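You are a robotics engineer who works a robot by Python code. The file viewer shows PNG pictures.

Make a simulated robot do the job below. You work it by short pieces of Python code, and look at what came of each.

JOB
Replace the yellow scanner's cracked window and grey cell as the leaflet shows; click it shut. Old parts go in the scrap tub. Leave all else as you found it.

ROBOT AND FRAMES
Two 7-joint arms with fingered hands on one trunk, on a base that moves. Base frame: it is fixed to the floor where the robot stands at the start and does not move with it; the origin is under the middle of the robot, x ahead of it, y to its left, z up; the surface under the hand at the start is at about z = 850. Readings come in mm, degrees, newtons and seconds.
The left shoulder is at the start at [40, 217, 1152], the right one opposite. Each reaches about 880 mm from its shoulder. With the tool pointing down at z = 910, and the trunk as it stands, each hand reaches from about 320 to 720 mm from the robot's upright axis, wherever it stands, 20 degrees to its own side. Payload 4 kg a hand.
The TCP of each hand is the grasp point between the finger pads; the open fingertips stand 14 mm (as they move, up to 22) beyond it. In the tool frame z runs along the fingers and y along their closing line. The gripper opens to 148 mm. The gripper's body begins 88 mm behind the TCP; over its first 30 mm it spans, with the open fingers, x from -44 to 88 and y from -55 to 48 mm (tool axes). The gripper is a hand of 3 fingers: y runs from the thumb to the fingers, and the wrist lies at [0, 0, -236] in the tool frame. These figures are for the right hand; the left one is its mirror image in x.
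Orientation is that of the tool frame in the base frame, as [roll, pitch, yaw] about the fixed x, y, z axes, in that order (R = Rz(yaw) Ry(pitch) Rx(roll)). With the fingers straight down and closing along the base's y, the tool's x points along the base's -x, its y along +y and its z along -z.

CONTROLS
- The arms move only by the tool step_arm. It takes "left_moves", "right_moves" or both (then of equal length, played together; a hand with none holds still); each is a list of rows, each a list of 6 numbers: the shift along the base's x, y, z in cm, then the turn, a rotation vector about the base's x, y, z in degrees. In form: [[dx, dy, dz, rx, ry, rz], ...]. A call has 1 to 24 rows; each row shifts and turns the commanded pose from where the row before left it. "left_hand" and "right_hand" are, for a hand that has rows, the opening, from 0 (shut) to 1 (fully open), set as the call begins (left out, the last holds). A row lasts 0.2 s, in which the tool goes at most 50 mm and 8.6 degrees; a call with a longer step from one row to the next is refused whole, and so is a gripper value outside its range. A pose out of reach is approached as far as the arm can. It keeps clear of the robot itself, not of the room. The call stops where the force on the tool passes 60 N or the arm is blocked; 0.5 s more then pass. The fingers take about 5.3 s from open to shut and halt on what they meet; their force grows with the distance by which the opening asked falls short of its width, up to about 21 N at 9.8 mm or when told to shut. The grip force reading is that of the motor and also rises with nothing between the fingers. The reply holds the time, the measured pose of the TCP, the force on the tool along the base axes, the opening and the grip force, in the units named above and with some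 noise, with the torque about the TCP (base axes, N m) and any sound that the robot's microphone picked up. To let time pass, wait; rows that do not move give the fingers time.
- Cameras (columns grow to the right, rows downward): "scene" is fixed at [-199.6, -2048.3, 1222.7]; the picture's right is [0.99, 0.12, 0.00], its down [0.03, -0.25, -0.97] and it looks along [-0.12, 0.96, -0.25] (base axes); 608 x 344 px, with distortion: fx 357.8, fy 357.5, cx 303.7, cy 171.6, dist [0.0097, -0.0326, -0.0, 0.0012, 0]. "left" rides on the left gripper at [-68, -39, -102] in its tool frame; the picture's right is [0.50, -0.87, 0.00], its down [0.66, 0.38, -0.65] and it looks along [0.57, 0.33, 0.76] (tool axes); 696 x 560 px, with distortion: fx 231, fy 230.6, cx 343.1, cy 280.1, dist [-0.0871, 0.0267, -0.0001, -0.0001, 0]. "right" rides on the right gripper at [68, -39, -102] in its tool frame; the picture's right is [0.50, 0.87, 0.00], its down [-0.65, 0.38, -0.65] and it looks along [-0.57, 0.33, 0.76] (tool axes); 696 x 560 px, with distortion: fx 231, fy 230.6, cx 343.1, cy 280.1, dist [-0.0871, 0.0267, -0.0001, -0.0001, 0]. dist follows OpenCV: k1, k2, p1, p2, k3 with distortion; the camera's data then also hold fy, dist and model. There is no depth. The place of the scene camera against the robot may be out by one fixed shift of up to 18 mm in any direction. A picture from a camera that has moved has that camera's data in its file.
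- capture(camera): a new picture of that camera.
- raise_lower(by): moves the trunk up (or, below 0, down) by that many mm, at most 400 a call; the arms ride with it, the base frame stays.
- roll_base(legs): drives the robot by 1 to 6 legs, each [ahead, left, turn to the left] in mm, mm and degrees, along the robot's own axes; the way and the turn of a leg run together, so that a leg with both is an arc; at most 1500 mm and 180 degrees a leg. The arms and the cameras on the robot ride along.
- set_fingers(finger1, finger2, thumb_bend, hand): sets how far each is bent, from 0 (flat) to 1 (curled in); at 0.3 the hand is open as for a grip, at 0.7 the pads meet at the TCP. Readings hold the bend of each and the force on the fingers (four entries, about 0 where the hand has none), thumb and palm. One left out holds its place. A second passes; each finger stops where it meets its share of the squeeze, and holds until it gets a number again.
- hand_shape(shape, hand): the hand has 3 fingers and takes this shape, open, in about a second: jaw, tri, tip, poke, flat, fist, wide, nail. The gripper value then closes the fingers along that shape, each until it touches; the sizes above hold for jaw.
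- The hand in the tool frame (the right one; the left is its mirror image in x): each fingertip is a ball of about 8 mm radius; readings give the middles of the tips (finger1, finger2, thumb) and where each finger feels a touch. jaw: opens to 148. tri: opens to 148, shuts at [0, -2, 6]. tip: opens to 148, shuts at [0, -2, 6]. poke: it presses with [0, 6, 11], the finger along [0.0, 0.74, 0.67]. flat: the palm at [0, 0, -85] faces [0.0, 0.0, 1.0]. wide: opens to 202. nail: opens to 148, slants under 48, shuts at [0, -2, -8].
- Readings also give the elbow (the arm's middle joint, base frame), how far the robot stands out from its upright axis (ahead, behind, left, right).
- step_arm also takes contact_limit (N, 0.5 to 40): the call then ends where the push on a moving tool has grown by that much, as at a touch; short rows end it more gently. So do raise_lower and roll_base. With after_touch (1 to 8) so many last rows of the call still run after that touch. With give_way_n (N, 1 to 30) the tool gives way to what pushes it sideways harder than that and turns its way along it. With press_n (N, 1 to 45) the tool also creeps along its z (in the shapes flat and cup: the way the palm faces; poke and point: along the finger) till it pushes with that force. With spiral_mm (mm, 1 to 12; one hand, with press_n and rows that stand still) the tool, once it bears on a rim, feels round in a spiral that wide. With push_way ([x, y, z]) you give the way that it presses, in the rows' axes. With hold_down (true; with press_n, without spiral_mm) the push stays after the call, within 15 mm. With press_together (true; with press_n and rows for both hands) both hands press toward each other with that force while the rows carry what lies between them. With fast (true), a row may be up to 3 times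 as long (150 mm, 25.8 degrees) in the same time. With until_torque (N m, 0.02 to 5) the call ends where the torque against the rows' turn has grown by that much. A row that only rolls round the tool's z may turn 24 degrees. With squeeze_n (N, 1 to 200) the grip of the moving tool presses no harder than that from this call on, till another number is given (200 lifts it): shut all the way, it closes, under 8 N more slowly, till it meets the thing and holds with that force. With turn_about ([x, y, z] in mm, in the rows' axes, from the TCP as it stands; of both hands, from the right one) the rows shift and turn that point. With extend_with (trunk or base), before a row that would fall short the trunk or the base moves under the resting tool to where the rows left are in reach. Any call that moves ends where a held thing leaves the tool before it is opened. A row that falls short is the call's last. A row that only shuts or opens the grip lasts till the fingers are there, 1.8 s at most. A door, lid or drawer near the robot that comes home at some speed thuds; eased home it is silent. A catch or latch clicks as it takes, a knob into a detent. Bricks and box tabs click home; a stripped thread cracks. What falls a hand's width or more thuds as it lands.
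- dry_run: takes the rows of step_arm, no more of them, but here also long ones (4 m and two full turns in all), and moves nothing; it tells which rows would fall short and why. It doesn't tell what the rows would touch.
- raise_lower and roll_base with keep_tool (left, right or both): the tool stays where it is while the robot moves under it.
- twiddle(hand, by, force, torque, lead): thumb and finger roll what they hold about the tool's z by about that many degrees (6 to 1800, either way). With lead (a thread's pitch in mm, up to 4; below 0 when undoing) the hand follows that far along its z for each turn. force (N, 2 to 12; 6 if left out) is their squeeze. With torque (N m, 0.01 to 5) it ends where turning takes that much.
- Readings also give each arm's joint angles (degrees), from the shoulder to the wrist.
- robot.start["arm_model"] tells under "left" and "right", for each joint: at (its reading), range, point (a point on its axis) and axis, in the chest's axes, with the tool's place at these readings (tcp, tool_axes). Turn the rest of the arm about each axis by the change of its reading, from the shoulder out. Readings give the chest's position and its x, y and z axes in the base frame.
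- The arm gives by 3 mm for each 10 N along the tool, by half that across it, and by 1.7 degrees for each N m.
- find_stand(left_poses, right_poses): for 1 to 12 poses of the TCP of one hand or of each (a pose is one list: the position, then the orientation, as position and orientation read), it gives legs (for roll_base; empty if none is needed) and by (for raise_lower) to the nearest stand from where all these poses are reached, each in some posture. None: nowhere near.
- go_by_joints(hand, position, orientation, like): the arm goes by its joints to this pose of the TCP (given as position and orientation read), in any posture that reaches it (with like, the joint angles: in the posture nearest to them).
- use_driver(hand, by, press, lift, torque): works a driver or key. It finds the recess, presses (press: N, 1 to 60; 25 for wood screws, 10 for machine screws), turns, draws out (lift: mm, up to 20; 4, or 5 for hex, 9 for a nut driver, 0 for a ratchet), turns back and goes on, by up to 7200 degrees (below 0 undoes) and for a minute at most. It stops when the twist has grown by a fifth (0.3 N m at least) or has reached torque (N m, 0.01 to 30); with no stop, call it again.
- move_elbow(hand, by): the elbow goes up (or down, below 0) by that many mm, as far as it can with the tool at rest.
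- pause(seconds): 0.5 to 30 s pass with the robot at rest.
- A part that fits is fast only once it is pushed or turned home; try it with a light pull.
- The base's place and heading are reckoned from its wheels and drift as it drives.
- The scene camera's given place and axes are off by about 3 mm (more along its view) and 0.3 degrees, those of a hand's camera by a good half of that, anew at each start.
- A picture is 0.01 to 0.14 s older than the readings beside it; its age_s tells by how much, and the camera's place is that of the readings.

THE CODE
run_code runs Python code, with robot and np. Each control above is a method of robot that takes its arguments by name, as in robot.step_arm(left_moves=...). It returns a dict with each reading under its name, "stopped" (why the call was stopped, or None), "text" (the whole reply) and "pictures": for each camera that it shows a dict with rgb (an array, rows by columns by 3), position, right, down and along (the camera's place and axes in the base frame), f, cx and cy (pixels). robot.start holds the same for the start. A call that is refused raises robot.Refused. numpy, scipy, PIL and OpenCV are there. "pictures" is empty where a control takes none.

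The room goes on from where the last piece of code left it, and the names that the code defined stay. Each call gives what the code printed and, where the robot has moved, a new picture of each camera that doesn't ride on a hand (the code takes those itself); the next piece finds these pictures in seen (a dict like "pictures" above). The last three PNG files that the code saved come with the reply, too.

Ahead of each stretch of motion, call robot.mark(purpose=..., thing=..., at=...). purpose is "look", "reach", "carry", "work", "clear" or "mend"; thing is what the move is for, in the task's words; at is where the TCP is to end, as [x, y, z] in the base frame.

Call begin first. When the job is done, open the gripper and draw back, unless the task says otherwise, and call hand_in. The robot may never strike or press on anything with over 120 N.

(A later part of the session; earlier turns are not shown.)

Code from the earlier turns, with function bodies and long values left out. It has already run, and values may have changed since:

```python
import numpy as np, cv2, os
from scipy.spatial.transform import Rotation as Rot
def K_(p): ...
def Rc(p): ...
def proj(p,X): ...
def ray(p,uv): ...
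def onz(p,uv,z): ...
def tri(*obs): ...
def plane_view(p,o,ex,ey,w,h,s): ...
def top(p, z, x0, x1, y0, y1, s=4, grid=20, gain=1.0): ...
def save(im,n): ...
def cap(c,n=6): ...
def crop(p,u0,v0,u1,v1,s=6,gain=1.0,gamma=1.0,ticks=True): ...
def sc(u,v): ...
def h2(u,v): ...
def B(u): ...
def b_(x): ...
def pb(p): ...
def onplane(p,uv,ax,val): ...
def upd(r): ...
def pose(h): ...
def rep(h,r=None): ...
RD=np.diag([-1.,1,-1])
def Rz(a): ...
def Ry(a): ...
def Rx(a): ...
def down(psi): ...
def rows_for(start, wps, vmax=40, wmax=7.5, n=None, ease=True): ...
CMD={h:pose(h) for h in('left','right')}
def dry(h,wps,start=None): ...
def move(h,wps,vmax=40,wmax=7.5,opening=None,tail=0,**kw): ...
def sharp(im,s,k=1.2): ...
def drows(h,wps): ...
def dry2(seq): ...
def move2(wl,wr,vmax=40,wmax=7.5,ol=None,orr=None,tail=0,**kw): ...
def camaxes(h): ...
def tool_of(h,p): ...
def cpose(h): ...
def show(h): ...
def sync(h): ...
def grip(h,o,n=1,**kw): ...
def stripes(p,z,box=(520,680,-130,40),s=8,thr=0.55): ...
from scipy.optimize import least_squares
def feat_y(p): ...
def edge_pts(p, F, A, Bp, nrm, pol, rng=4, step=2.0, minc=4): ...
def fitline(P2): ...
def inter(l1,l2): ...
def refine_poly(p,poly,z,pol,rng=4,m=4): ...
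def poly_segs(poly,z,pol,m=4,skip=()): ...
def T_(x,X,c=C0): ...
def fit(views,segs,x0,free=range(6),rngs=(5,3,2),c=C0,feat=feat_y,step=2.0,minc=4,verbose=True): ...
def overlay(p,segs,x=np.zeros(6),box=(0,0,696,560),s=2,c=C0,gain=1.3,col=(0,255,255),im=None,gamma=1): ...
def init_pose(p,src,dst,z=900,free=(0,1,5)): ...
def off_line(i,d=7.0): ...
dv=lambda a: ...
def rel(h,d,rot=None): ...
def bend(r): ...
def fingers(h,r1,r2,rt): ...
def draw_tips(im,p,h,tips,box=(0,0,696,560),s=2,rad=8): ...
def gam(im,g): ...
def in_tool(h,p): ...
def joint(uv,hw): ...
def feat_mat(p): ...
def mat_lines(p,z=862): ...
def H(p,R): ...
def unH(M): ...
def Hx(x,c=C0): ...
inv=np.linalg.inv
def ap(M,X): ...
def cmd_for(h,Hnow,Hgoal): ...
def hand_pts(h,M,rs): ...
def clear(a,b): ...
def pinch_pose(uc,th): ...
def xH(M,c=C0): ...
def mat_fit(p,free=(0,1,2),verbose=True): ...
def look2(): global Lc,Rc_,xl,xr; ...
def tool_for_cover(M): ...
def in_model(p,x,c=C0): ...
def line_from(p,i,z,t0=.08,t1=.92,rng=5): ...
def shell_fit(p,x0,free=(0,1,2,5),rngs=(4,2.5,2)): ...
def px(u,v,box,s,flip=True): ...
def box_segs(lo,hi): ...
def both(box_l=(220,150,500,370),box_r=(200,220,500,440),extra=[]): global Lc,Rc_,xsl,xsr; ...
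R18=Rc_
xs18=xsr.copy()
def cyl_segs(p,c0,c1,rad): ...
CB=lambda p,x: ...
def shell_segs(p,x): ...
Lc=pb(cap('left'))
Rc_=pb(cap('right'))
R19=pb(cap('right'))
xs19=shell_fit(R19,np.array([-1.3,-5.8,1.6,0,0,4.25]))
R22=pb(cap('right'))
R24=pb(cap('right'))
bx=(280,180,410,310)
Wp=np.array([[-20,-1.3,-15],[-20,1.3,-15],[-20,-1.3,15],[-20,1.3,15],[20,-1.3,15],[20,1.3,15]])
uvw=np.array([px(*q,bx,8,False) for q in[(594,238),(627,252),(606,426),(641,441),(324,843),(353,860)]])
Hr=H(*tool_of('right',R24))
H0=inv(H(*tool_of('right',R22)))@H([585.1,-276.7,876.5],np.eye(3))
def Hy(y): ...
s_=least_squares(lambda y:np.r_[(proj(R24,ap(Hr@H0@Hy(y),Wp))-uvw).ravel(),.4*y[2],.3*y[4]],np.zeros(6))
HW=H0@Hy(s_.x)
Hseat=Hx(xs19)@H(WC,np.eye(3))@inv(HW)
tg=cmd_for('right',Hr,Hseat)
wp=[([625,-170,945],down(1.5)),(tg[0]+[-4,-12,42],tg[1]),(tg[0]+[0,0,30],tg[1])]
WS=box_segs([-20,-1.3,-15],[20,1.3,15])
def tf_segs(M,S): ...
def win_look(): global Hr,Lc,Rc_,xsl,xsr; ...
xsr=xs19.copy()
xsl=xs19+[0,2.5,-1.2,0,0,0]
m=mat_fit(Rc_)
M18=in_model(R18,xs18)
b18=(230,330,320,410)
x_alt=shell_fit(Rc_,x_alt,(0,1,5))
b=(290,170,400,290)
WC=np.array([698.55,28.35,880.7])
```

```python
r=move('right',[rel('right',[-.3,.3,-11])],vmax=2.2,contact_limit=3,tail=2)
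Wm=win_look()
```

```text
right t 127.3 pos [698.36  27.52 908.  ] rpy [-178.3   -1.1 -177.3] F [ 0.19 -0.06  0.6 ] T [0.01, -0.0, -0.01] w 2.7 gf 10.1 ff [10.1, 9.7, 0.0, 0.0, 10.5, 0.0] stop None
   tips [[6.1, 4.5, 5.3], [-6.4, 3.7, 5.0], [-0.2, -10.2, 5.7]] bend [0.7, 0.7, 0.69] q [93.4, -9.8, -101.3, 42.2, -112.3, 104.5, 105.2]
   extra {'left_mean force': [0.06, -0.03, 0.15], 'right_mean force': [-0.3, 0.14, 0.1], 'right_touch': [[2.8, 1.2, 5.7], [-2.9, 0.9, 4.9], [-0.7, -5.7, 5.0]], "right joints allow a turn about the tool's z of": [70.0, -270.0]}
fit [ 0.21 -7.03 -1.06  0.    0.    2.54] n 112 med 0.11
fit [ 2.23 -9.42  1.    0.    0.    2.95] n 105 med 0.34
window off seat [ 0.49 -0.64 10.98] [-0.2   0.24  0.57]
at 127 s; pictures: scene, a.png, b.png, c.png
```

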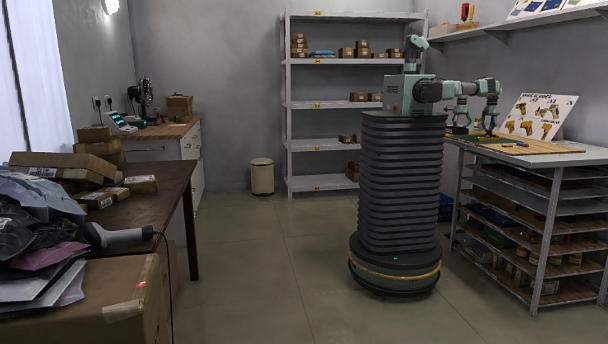

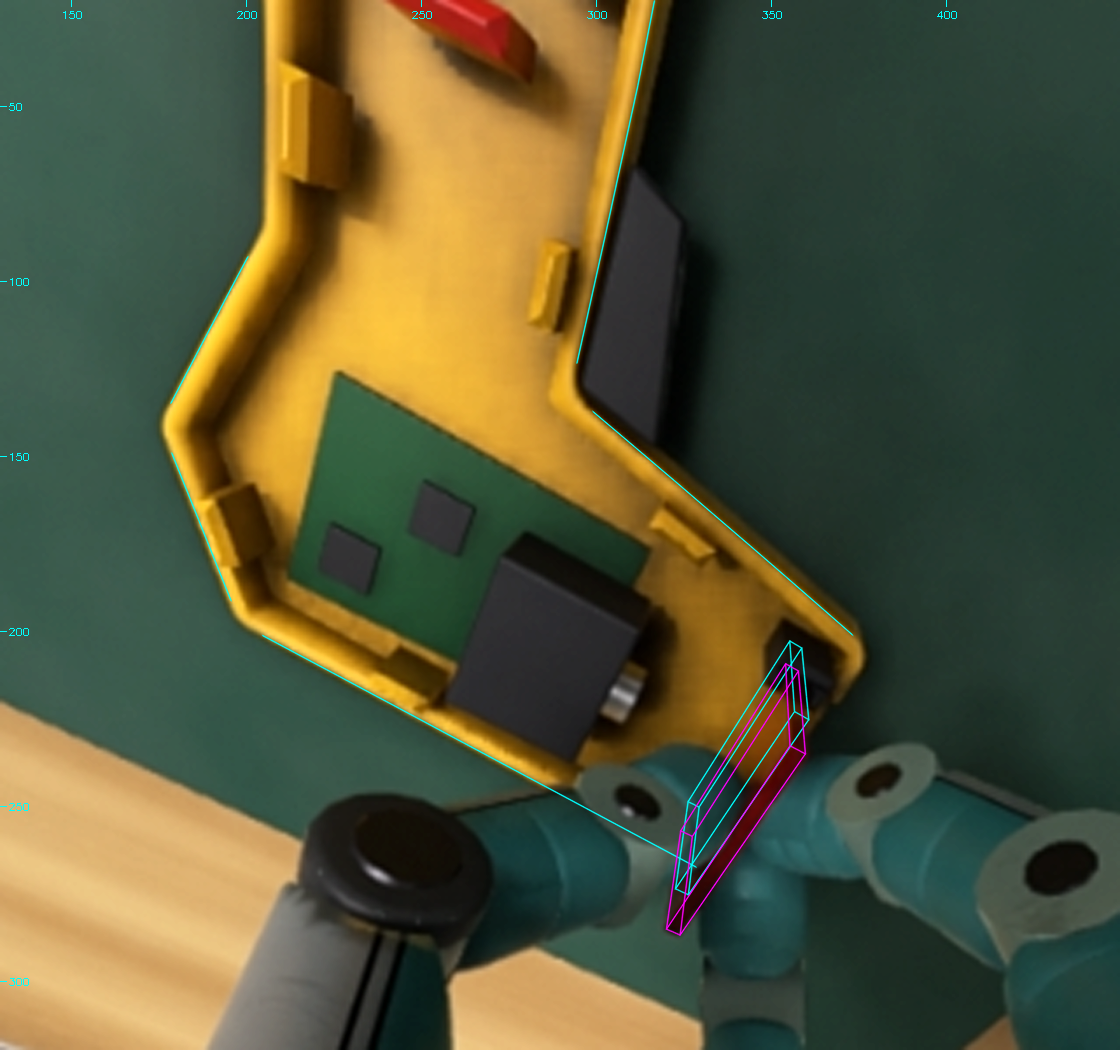

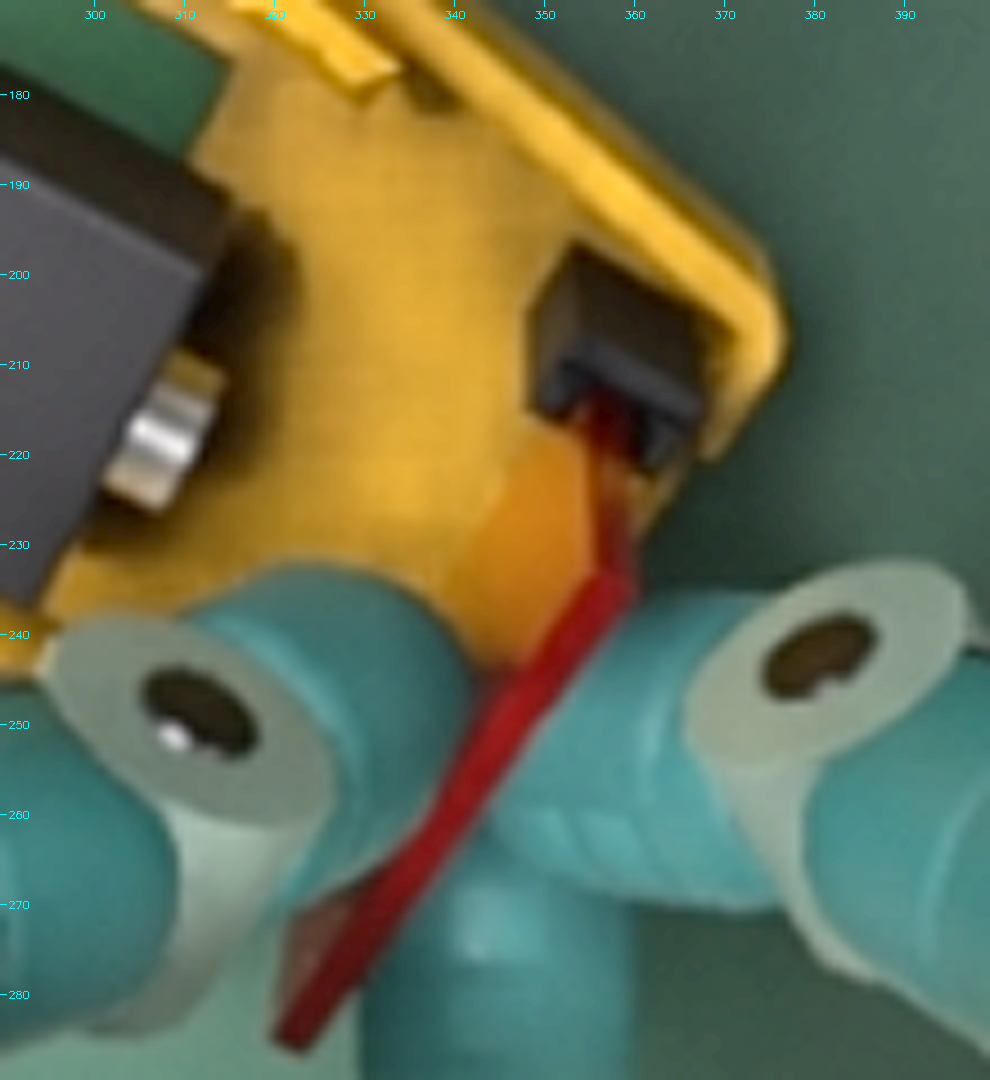

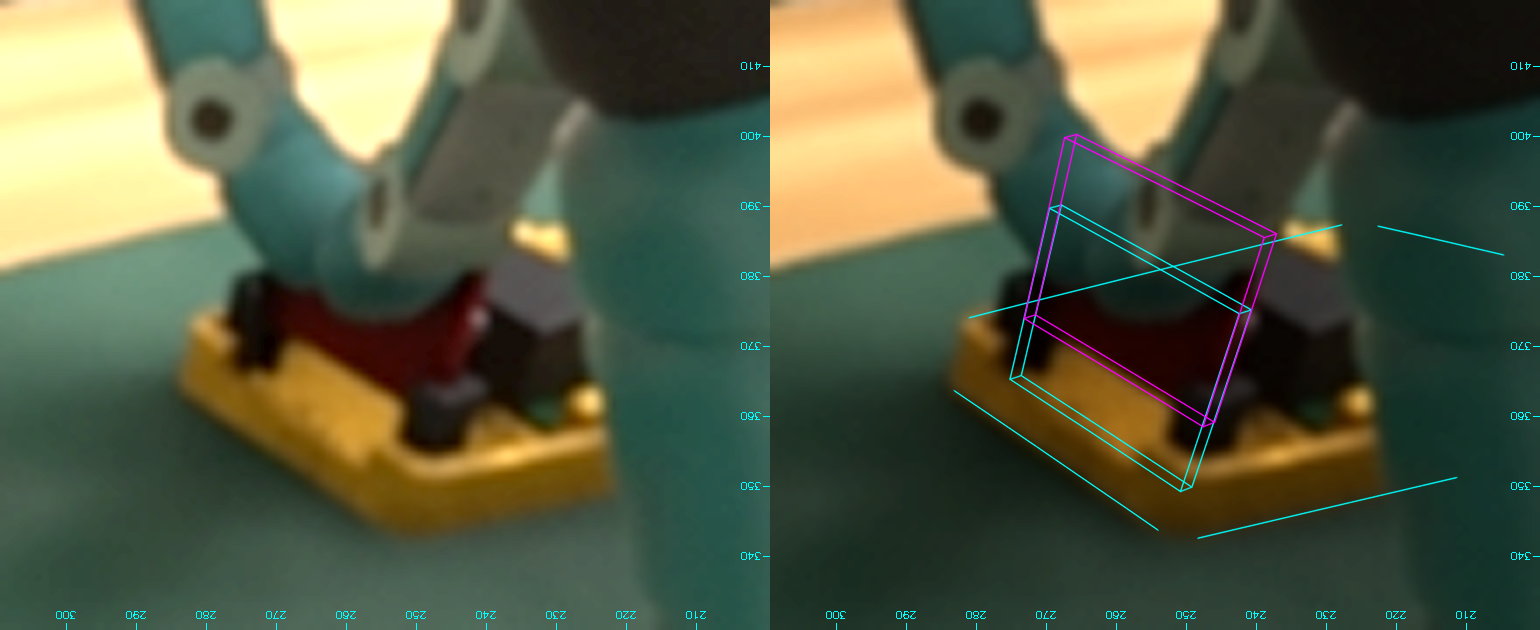

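```python
import inspect
show('right'); show('left')
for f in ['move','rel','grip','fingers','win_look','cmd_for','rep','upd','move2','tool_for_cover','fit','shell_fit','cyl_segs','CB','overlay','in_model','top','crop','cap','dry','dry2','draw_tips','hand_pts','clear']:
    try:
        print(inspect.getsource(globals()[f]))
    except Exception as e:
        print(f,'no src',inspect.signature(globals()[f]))
win_look()
```

```text
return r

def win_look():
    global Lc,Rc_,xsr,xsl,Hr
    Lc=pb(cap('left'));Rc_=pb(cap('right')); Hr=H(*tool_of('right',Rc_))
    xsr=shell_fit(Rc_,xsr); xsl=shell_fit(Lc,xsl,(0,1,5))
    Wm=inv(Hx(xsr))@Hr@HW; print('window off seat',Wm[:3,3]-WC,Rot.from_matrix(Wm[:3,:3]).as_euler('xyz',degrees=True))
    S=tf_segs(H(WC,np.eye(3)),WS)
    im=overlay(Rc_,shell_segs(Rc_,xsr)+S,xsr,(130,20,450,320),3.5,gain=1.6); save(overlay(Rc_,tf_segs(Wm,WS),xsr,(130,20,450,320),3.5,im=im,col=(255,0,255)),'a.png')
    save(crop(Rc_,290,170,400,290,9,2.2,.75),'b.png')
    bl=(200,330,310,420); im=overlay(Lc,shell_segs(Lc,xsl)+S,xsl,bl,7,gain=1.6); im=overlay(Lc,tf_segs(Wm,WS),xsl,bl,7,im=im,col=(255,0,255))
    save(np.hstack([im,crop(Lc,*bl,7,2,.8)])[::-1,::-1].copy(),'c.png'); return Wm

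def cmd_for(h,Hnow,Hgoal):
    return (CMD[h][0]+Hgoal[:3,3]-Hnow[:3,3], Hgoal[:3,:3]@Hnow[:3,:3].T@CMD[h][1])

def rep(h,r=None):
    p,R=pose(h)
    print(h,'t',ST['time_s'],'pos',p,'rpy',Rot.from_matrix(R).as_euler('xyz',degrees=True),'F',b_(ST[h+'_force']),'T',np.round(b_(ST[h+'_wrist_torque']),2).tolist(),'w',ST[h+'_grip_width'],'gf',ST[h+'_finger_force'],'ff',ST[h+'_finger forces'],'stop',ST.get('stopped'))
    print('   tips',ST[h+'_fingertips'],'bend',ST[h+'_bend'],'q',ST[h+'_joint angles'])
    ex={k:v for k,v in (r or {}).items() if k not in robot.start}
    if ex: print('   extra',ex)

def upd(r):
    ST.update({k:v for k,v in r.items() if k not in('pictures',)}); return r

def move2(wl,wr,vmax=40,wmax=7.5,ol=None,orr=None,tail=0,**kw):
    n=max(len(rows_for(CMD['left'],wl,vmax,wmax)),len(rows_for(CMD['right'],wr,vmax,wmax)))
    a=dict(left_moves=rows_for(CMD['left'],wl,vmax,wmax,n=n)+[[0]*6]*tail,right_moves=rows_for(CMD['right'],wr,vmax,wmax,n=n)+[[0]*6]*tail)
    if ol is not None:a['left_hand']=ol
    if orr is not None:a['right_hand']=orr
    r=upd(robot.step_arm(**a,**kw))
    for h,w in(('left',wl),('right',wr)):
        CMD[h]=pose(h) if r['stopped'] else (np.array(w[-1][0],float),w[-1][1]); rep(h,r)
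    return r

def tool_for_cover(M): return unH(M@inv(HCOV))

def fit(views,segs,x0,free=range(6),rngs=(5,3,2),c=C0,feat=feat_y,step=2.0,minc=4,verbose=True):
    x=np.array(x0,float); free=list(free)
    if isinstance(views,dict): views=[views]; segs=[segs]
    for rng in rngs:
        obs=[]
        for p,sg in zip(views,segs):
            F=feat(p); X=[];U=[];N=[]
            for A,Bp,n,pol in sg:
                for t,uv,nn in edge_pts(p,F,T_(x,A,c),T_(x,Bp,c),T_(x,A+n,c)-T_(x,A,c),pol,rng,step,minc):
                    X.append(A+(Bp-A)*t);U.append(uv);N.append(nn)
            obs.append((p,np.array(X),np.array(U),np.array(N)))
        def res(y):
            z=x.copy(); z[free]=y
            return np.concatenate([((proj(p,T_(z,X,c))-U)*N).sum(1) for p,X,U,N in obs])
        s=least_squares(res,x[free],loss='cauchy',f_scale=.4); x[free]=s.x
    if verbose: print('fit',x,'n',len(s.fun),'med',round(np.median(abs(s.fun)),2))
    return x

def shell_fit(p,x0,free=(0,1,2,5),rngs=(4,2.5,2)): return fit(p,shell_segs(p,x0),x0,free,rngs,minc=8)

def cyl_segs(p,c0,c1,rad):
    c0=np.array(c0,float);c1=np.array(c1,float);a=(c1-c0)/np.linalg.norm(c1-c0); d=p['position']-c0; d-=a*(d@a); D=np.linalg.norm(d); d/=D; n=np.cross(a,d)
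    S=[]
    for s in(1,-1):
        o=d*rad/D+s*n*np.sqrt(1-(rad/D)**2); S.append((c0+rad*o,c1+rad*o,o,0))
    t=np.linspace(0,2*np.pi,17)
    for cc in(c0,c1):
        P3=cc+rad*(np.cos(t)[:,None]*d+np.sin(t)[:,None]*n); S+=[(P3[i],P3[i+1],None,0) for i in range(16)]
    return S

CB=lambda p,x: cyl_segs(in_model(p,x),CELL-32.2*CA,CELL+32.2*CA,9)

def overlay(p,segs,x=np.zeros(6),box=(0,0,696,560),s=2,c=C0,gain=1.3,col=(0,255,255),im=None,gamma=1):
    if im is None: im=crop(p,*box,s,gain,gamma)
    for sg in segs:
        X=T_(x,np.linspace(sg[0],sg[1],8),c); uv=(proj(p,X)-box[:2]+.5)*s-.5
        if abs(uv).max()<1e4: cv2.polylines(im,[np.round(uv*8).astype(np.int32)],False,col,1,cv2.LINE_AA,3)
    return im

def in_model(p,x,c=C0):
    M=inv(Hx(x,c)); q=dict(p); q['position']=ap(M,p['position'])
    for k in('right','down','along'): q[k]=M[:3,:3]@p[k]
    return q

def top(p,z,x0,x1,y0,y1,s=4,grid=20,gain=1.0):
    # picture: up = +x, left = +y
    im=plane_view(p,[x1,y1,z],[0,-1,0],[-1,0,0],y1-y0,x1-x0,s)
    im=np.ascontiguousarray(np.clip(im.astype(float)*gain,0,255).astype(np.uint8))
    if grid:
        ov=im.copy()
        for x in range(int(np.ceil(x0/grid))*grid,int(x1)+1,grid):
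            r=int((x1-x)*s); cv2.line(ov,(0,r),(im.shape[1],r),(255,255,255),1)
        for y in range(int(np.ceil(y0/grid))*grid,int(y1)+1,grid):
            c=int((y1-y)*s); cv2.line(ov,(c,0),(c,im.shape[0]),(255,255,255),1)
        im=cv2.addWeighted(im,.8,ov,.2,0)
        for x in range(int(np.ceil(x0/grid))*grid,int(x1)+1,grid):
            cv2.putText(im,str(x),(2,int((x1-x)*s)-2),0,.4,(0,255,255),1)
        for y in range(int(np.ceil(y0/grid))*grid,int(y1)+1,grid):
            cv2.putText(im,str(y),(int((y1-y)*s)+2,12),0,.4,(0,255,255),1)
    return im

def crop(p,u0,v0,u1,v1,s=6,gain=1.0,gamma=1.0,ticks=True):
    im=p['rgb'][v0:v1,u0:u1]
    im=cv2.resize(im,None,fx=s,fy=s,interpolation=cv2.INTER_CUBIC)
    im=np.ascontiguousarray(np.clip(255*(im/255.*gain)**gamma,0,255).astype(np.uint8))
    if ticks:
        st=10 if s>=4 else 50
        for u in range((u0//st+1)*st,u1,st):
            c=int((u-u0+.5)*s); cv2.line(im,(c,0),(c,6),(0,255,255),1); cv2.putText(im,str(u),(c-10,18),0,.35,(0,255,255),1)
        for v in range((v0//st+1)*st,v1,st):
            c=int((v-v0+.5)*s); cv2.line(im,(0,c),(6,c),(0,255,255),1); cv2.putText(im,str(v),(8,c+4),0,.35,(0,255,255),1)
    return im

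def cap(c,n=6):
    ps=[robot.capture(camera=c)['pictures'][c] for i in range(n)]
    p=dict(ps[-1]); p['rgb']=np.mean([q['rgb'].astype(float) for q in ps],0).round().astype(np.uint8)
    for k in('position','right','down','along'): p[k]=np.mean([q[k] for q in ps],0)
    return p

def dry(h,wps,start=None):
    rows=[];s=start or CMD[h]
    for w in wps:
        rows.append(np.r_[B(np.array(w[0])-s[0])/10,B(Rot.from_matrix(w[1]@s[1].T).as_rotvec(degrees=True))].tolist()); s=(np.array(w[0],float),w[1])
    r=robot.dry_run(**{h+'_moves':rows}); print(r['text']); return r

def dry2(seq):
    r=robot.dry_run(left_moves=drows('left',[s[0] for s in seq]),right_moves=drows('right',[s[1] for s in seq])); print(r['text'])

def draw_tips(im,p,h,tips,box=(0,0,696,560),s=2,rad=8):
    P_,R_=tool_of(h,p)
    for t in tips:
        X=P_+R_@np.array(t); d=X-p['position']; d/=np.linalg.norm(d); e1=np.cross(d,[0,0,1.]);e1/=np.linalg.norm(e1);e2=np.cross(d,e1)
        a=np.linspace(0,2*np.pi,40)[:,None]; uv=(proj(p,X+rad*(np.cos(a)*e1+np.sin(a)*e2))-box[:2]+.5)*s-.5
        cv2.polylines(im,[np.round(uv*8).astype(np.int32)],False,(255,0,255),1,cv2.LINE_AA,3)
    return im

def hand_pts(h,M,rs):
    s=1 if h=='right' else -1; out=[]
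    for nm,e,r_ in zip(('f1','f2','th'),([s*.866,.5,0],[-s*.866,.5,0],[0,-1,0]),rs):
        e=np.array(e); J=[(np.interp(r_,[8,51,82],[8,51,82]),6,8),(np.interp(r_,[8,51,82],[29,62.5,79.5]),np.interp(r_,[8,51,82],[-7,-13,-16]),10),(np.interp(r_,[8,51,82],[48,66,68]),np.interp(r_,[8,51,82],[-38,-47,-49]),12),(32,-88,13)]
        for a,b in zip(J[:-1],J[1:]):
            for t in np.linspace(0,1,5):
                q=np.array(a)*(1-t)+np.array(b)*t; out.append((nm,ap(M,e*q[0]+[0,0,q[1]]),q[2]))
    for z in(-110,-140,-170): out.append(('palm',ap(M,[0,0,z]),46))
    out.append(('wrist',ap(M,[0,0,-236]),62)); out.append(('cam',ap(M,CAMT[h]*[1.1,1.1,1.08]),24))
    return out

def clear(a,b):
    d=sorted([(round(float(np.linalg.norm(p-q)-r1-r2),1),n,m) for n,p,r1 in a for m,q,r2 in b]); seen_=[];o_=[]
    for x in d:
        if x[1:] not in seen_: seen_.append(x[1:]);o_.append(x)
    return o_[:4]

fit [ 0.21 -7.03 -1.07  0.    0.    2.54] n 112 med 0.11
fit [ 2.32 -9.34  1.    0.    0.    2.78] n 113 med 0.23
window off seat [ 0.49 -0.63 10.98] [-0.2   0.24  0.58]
at 127 s; pictures: a.png, b.png, c.png
```

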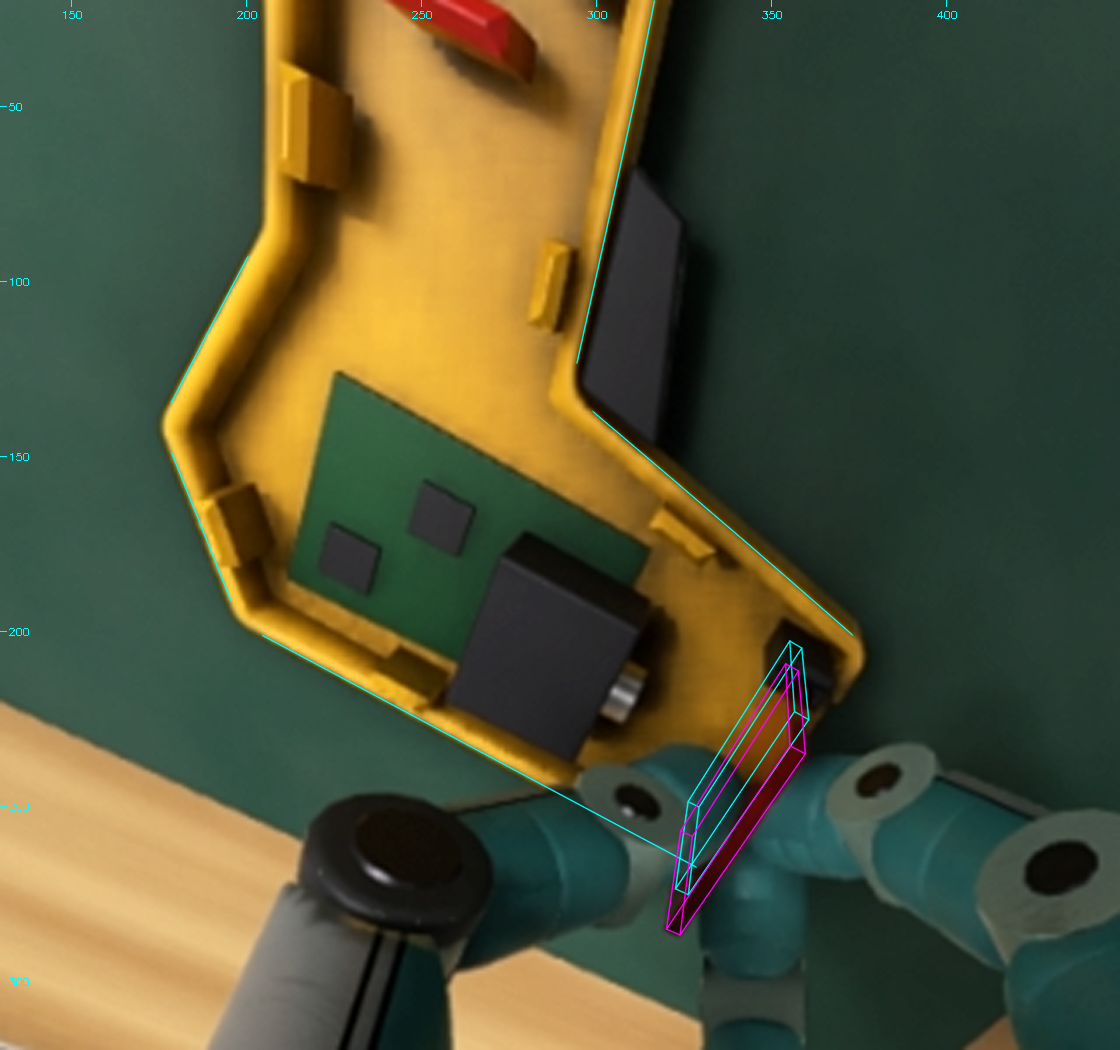

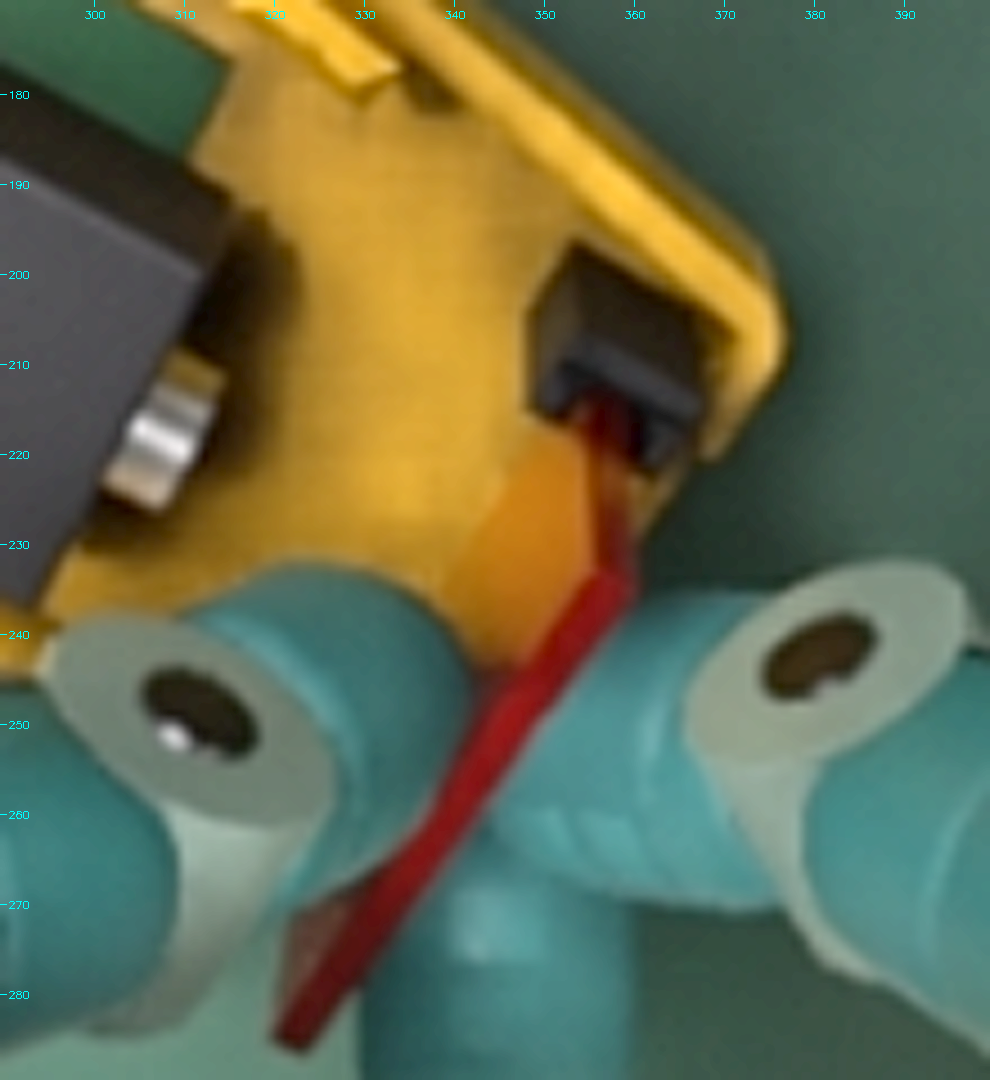

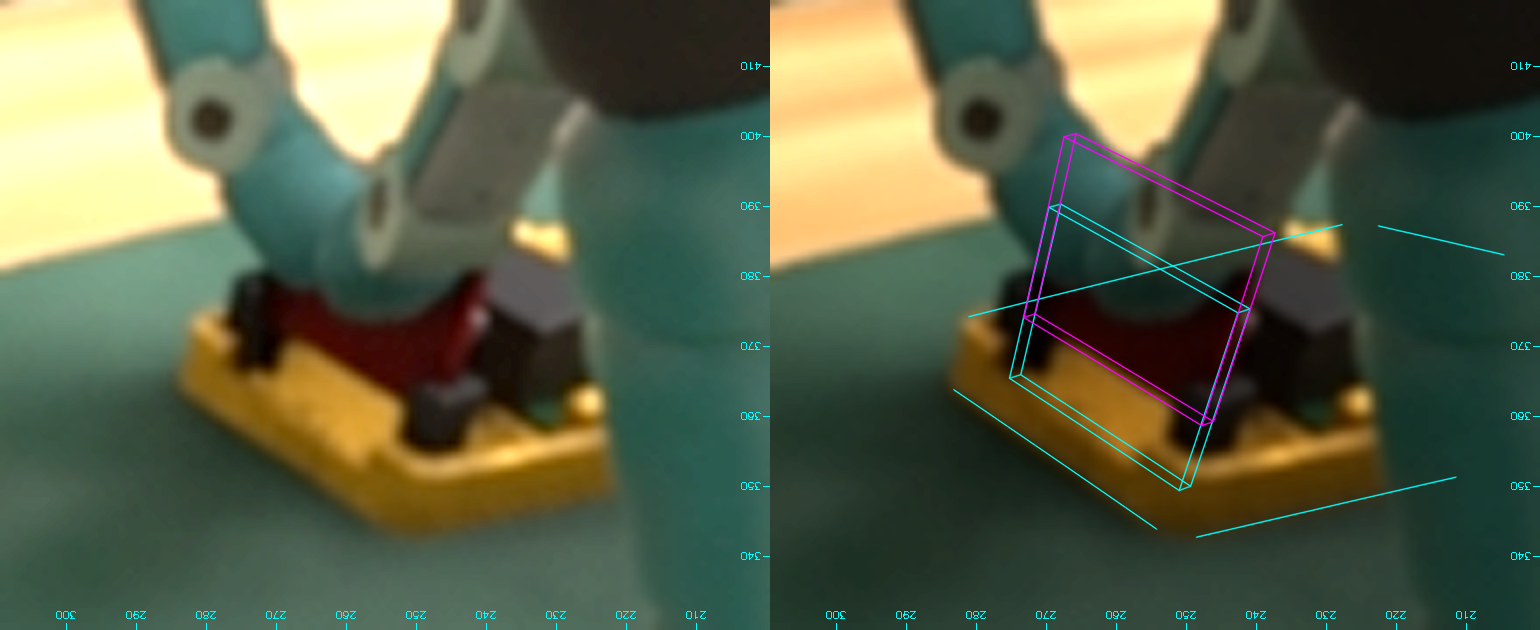

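```python
w=rel('right',[0,0,-14])
robot.mark(purpose='carry',thing='new window',at=B(w[0]+[0,0,3]).tolist())
r=move('right',[w],vmax=2.2,contact_limit=3,tail=2)
Wm=win_look()
```

```text
right t 129.2 pos [694.61  28.25 894.1 ] rpy [-178.3   -1.1 -177.3] F [ 0.33 -0.62  0.4 ] T [-0.03, -0.0, 0.01] w 2.7 gf 9.9 ff [10.2, 10.0, 0.0, 0.0, 10.9, 0.0] stop stopped in row 7 (right hand): the force on the tool changed by as much as was asked; the commanded pose now lies on the row's line, as far along as the tool got
   tips [[6.1, 4.5, 5.3], [-6.4, 3.7, 5.0], [-0.2, -10.2, 5.7]] bend [0.7, 0.7, 0.69] q [92.4, -9.7, -101.4, 42.6, -112.6, 103.5, 106.2]
   extra {'right_touch': [[2.8, 1.0, 5.9], [-3.1, 0.9, 4.6], [-1.0, -4.7, 5.5]], "right joints allow a turn about the tool's z of": [70.0, -280.0], 'stopped in row 7 (right hand)': "the force on the tool changed by as much as was asked; the commanded pose now lies on the row's line, as far along as the tool got"}
fit [ 0.28 -8.46 -0.95  0.    0.    2.67] n 105 med 0.11
fit [ 1.76 -9.6   1.    0.    0.    3.33] n 101 med 0.36
window off seat [-0.59  0.34  0.27] [-0.28  0.38  0.37]
at 129 s; pictures: scene, a.png, b.png, c.png
```

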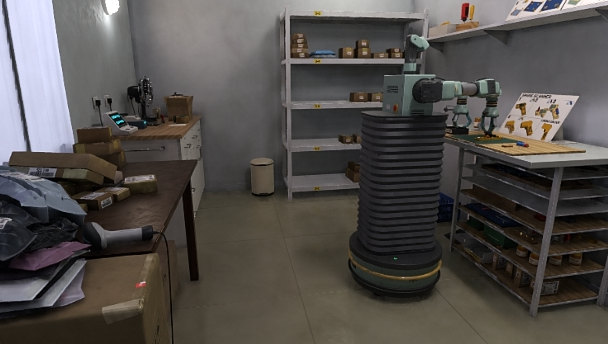

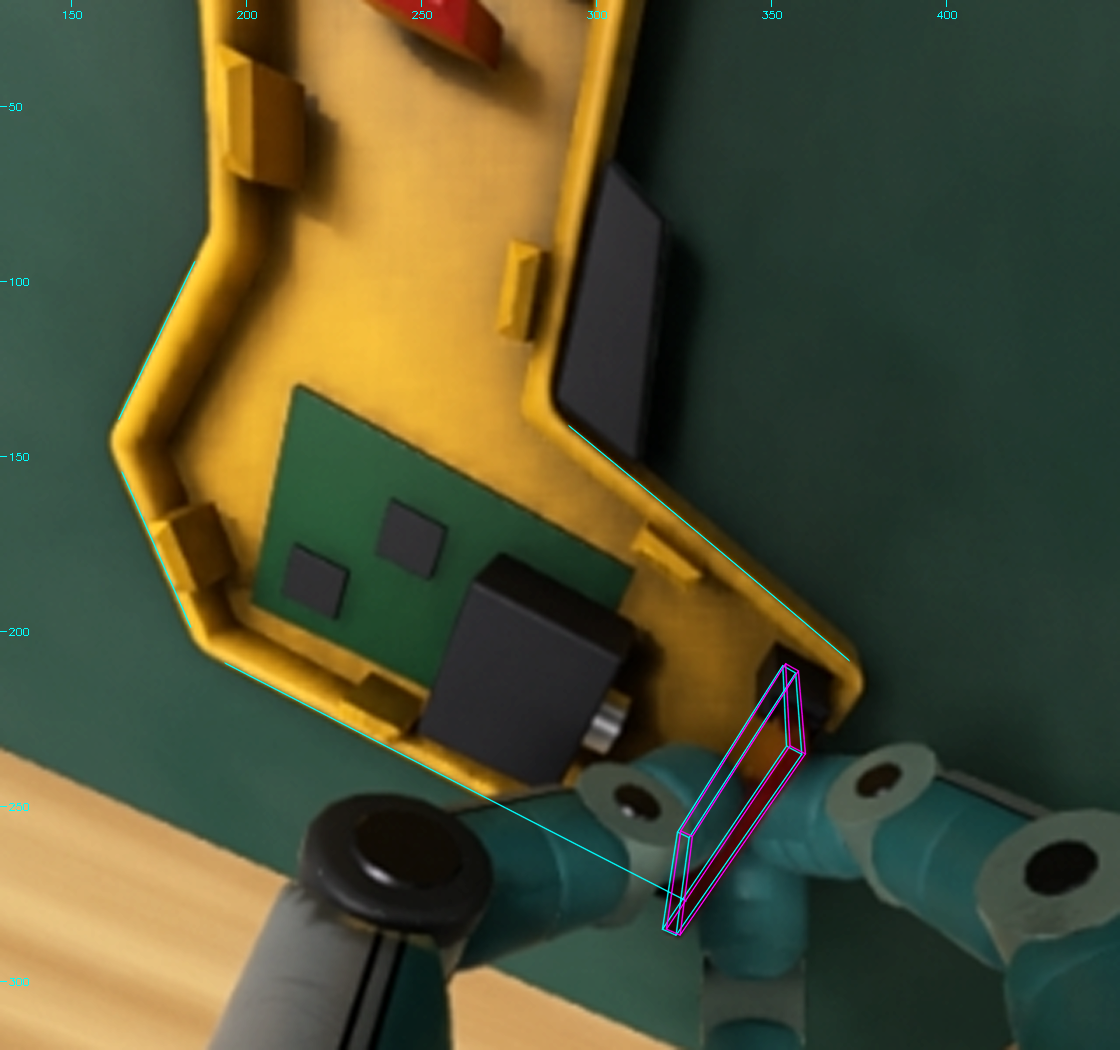

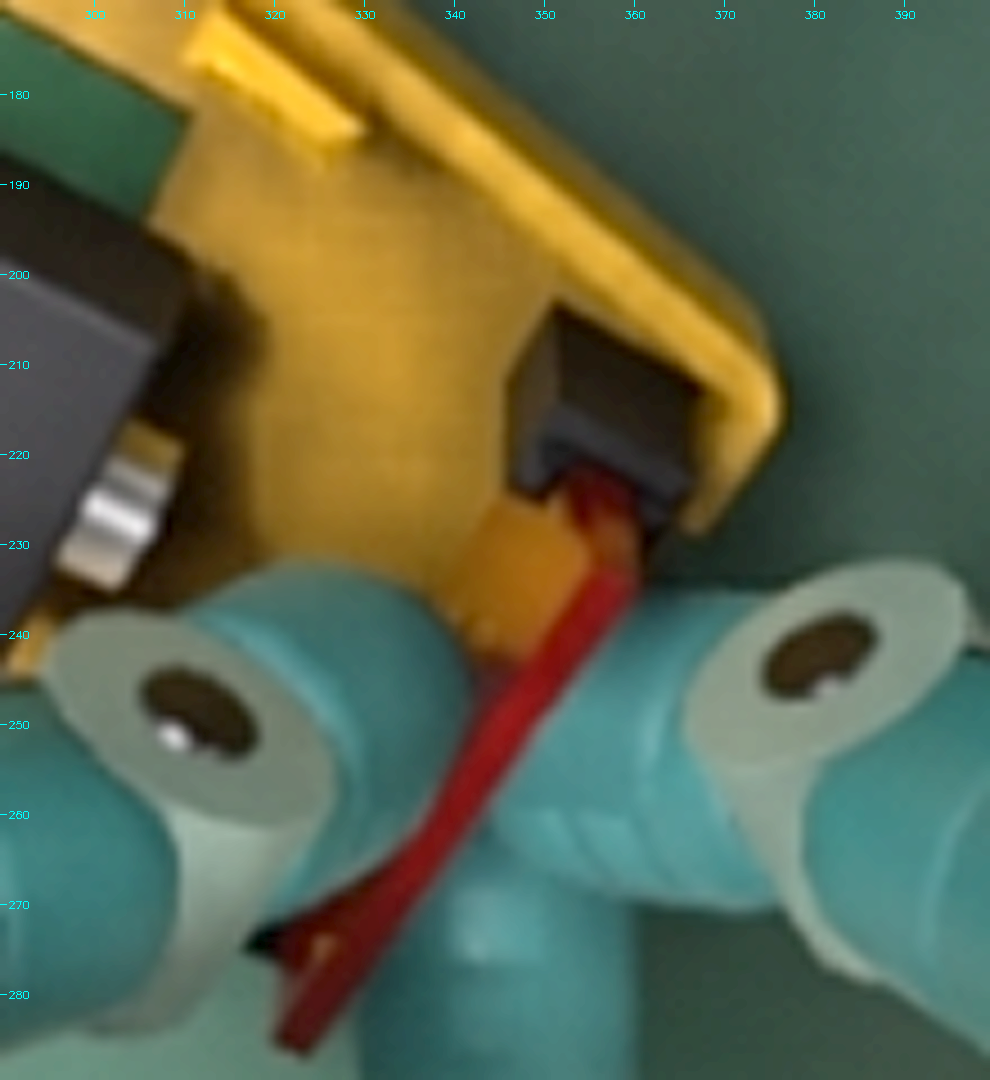

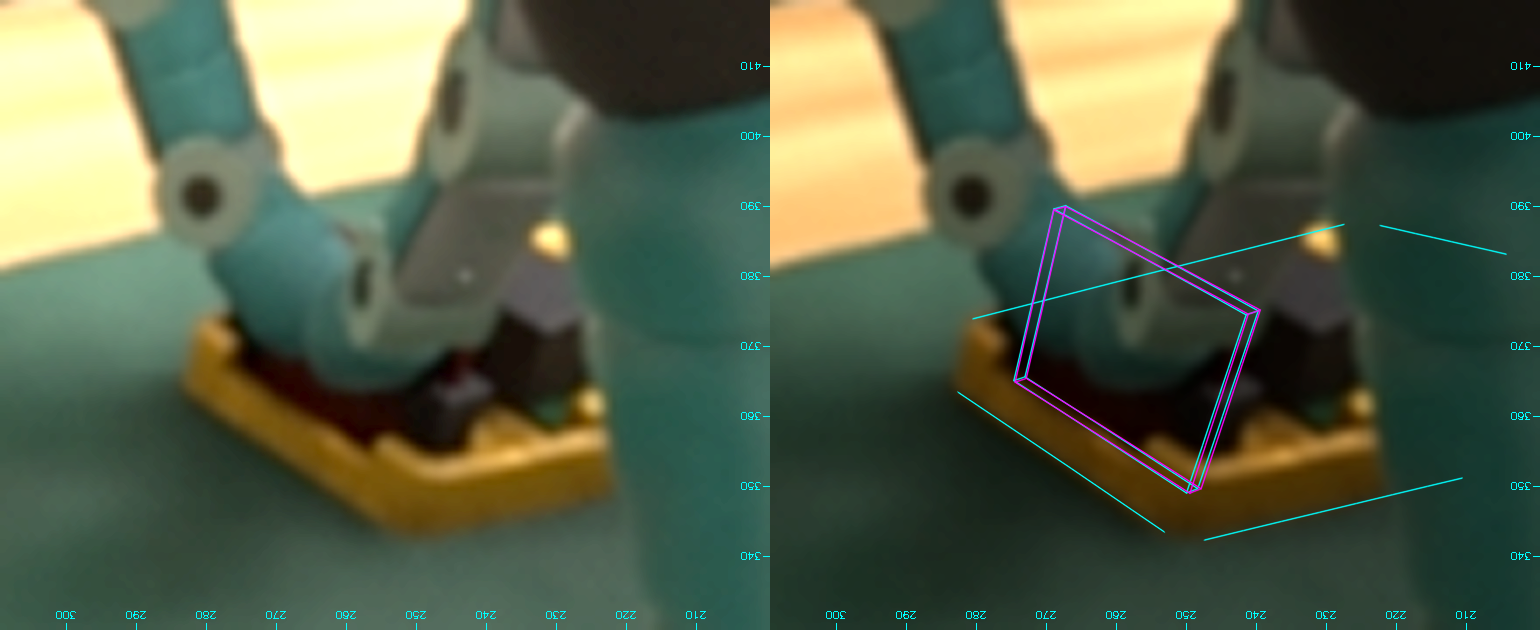

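```python
robot.mark(purpose='work',thing='new window',at=B(CMD['right'][0]).tolist())
r=upd(robot.step_arm(right_moves=[[0]*6]*3,press_n=5)); rep('right',r); print(r['text'][:600])
Wm=win_look()
```

```text
right t 130.0 pos [694.43  27.99 893.7 ] rpy [-178.2   -1.  -177.3] F [-0.02 -0.41  3.9 ] T [-0.05, -0.03, -0.04] w 2.8 gf 10.3 ff [10.6, 10.4, 0.0, 0.0, 11.2, 0.0] stop None
   tips [[6.1, 4.5, 5.3], [-6.4, 3.7, 5.0], [-0.2, -10.2, 5.7]] bend [0.7, 0.7, 0.69] q [92.4, -9.7, -101.4, 42.7, -112.7, 103.3, 106.3]
   extra {'left_mean force': [-0.4, -0.01, 0.0], 'right_mean force': [0.61, 0.11, 2.83], 'right_touch': [[3.4, 1.4, 6.2], [-3.6, 0.5, 4.6], [-0.1, -5.0, 5.0]], "right joints allow a turn about the tool's z of": [70.0, -280.0]}
time_s: 130.0
left_position: [518.9, 346.9, 903.3]
left_orientation: [180.0, 0.2, 19.0]
left_force: [-2.0, -0.2, 1.1]
left_mean force: [-0.4, -0.01, 0.0]
left_wrist_torque: [0.03, 0.0, 0.04]
left_grip_width: 36.8
left_finger_force: 0.1
left_shape: nail
left_bend: [0.64, 0.64, 0.53]
left_finger forces: [0.0, 0.1, 0.1, 0.0, 0.0, 0.0]
left_fingertips: [[-24.1, 12.5, -8.2], [23.3, 13.1, -8.2], [0.2, -26.7, -8.8]]
left_joint angles: [82.4, 42.8, -80.4, 104.0, -134.0, 117.7, 113.3]
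left_elbow: [294.6, 515.5, 1118.0]
right_position: [655.9, 229.8, 893.7]
right_orientation: [-178.2, -1.0, -160.3]
righ
fit [ 0.32 -8.49 -0.95  0.    0.    2.71] n 105 med 0.11
fit [ 1.86 -9.51  1.    0.    0.    3.28] n 100 med 0.35
window off seat [-0.64  0.18 -0.09] [-0.24  0.27  0.32]
at 130 s; pictures: scene, a.png, b.png, c.png
```

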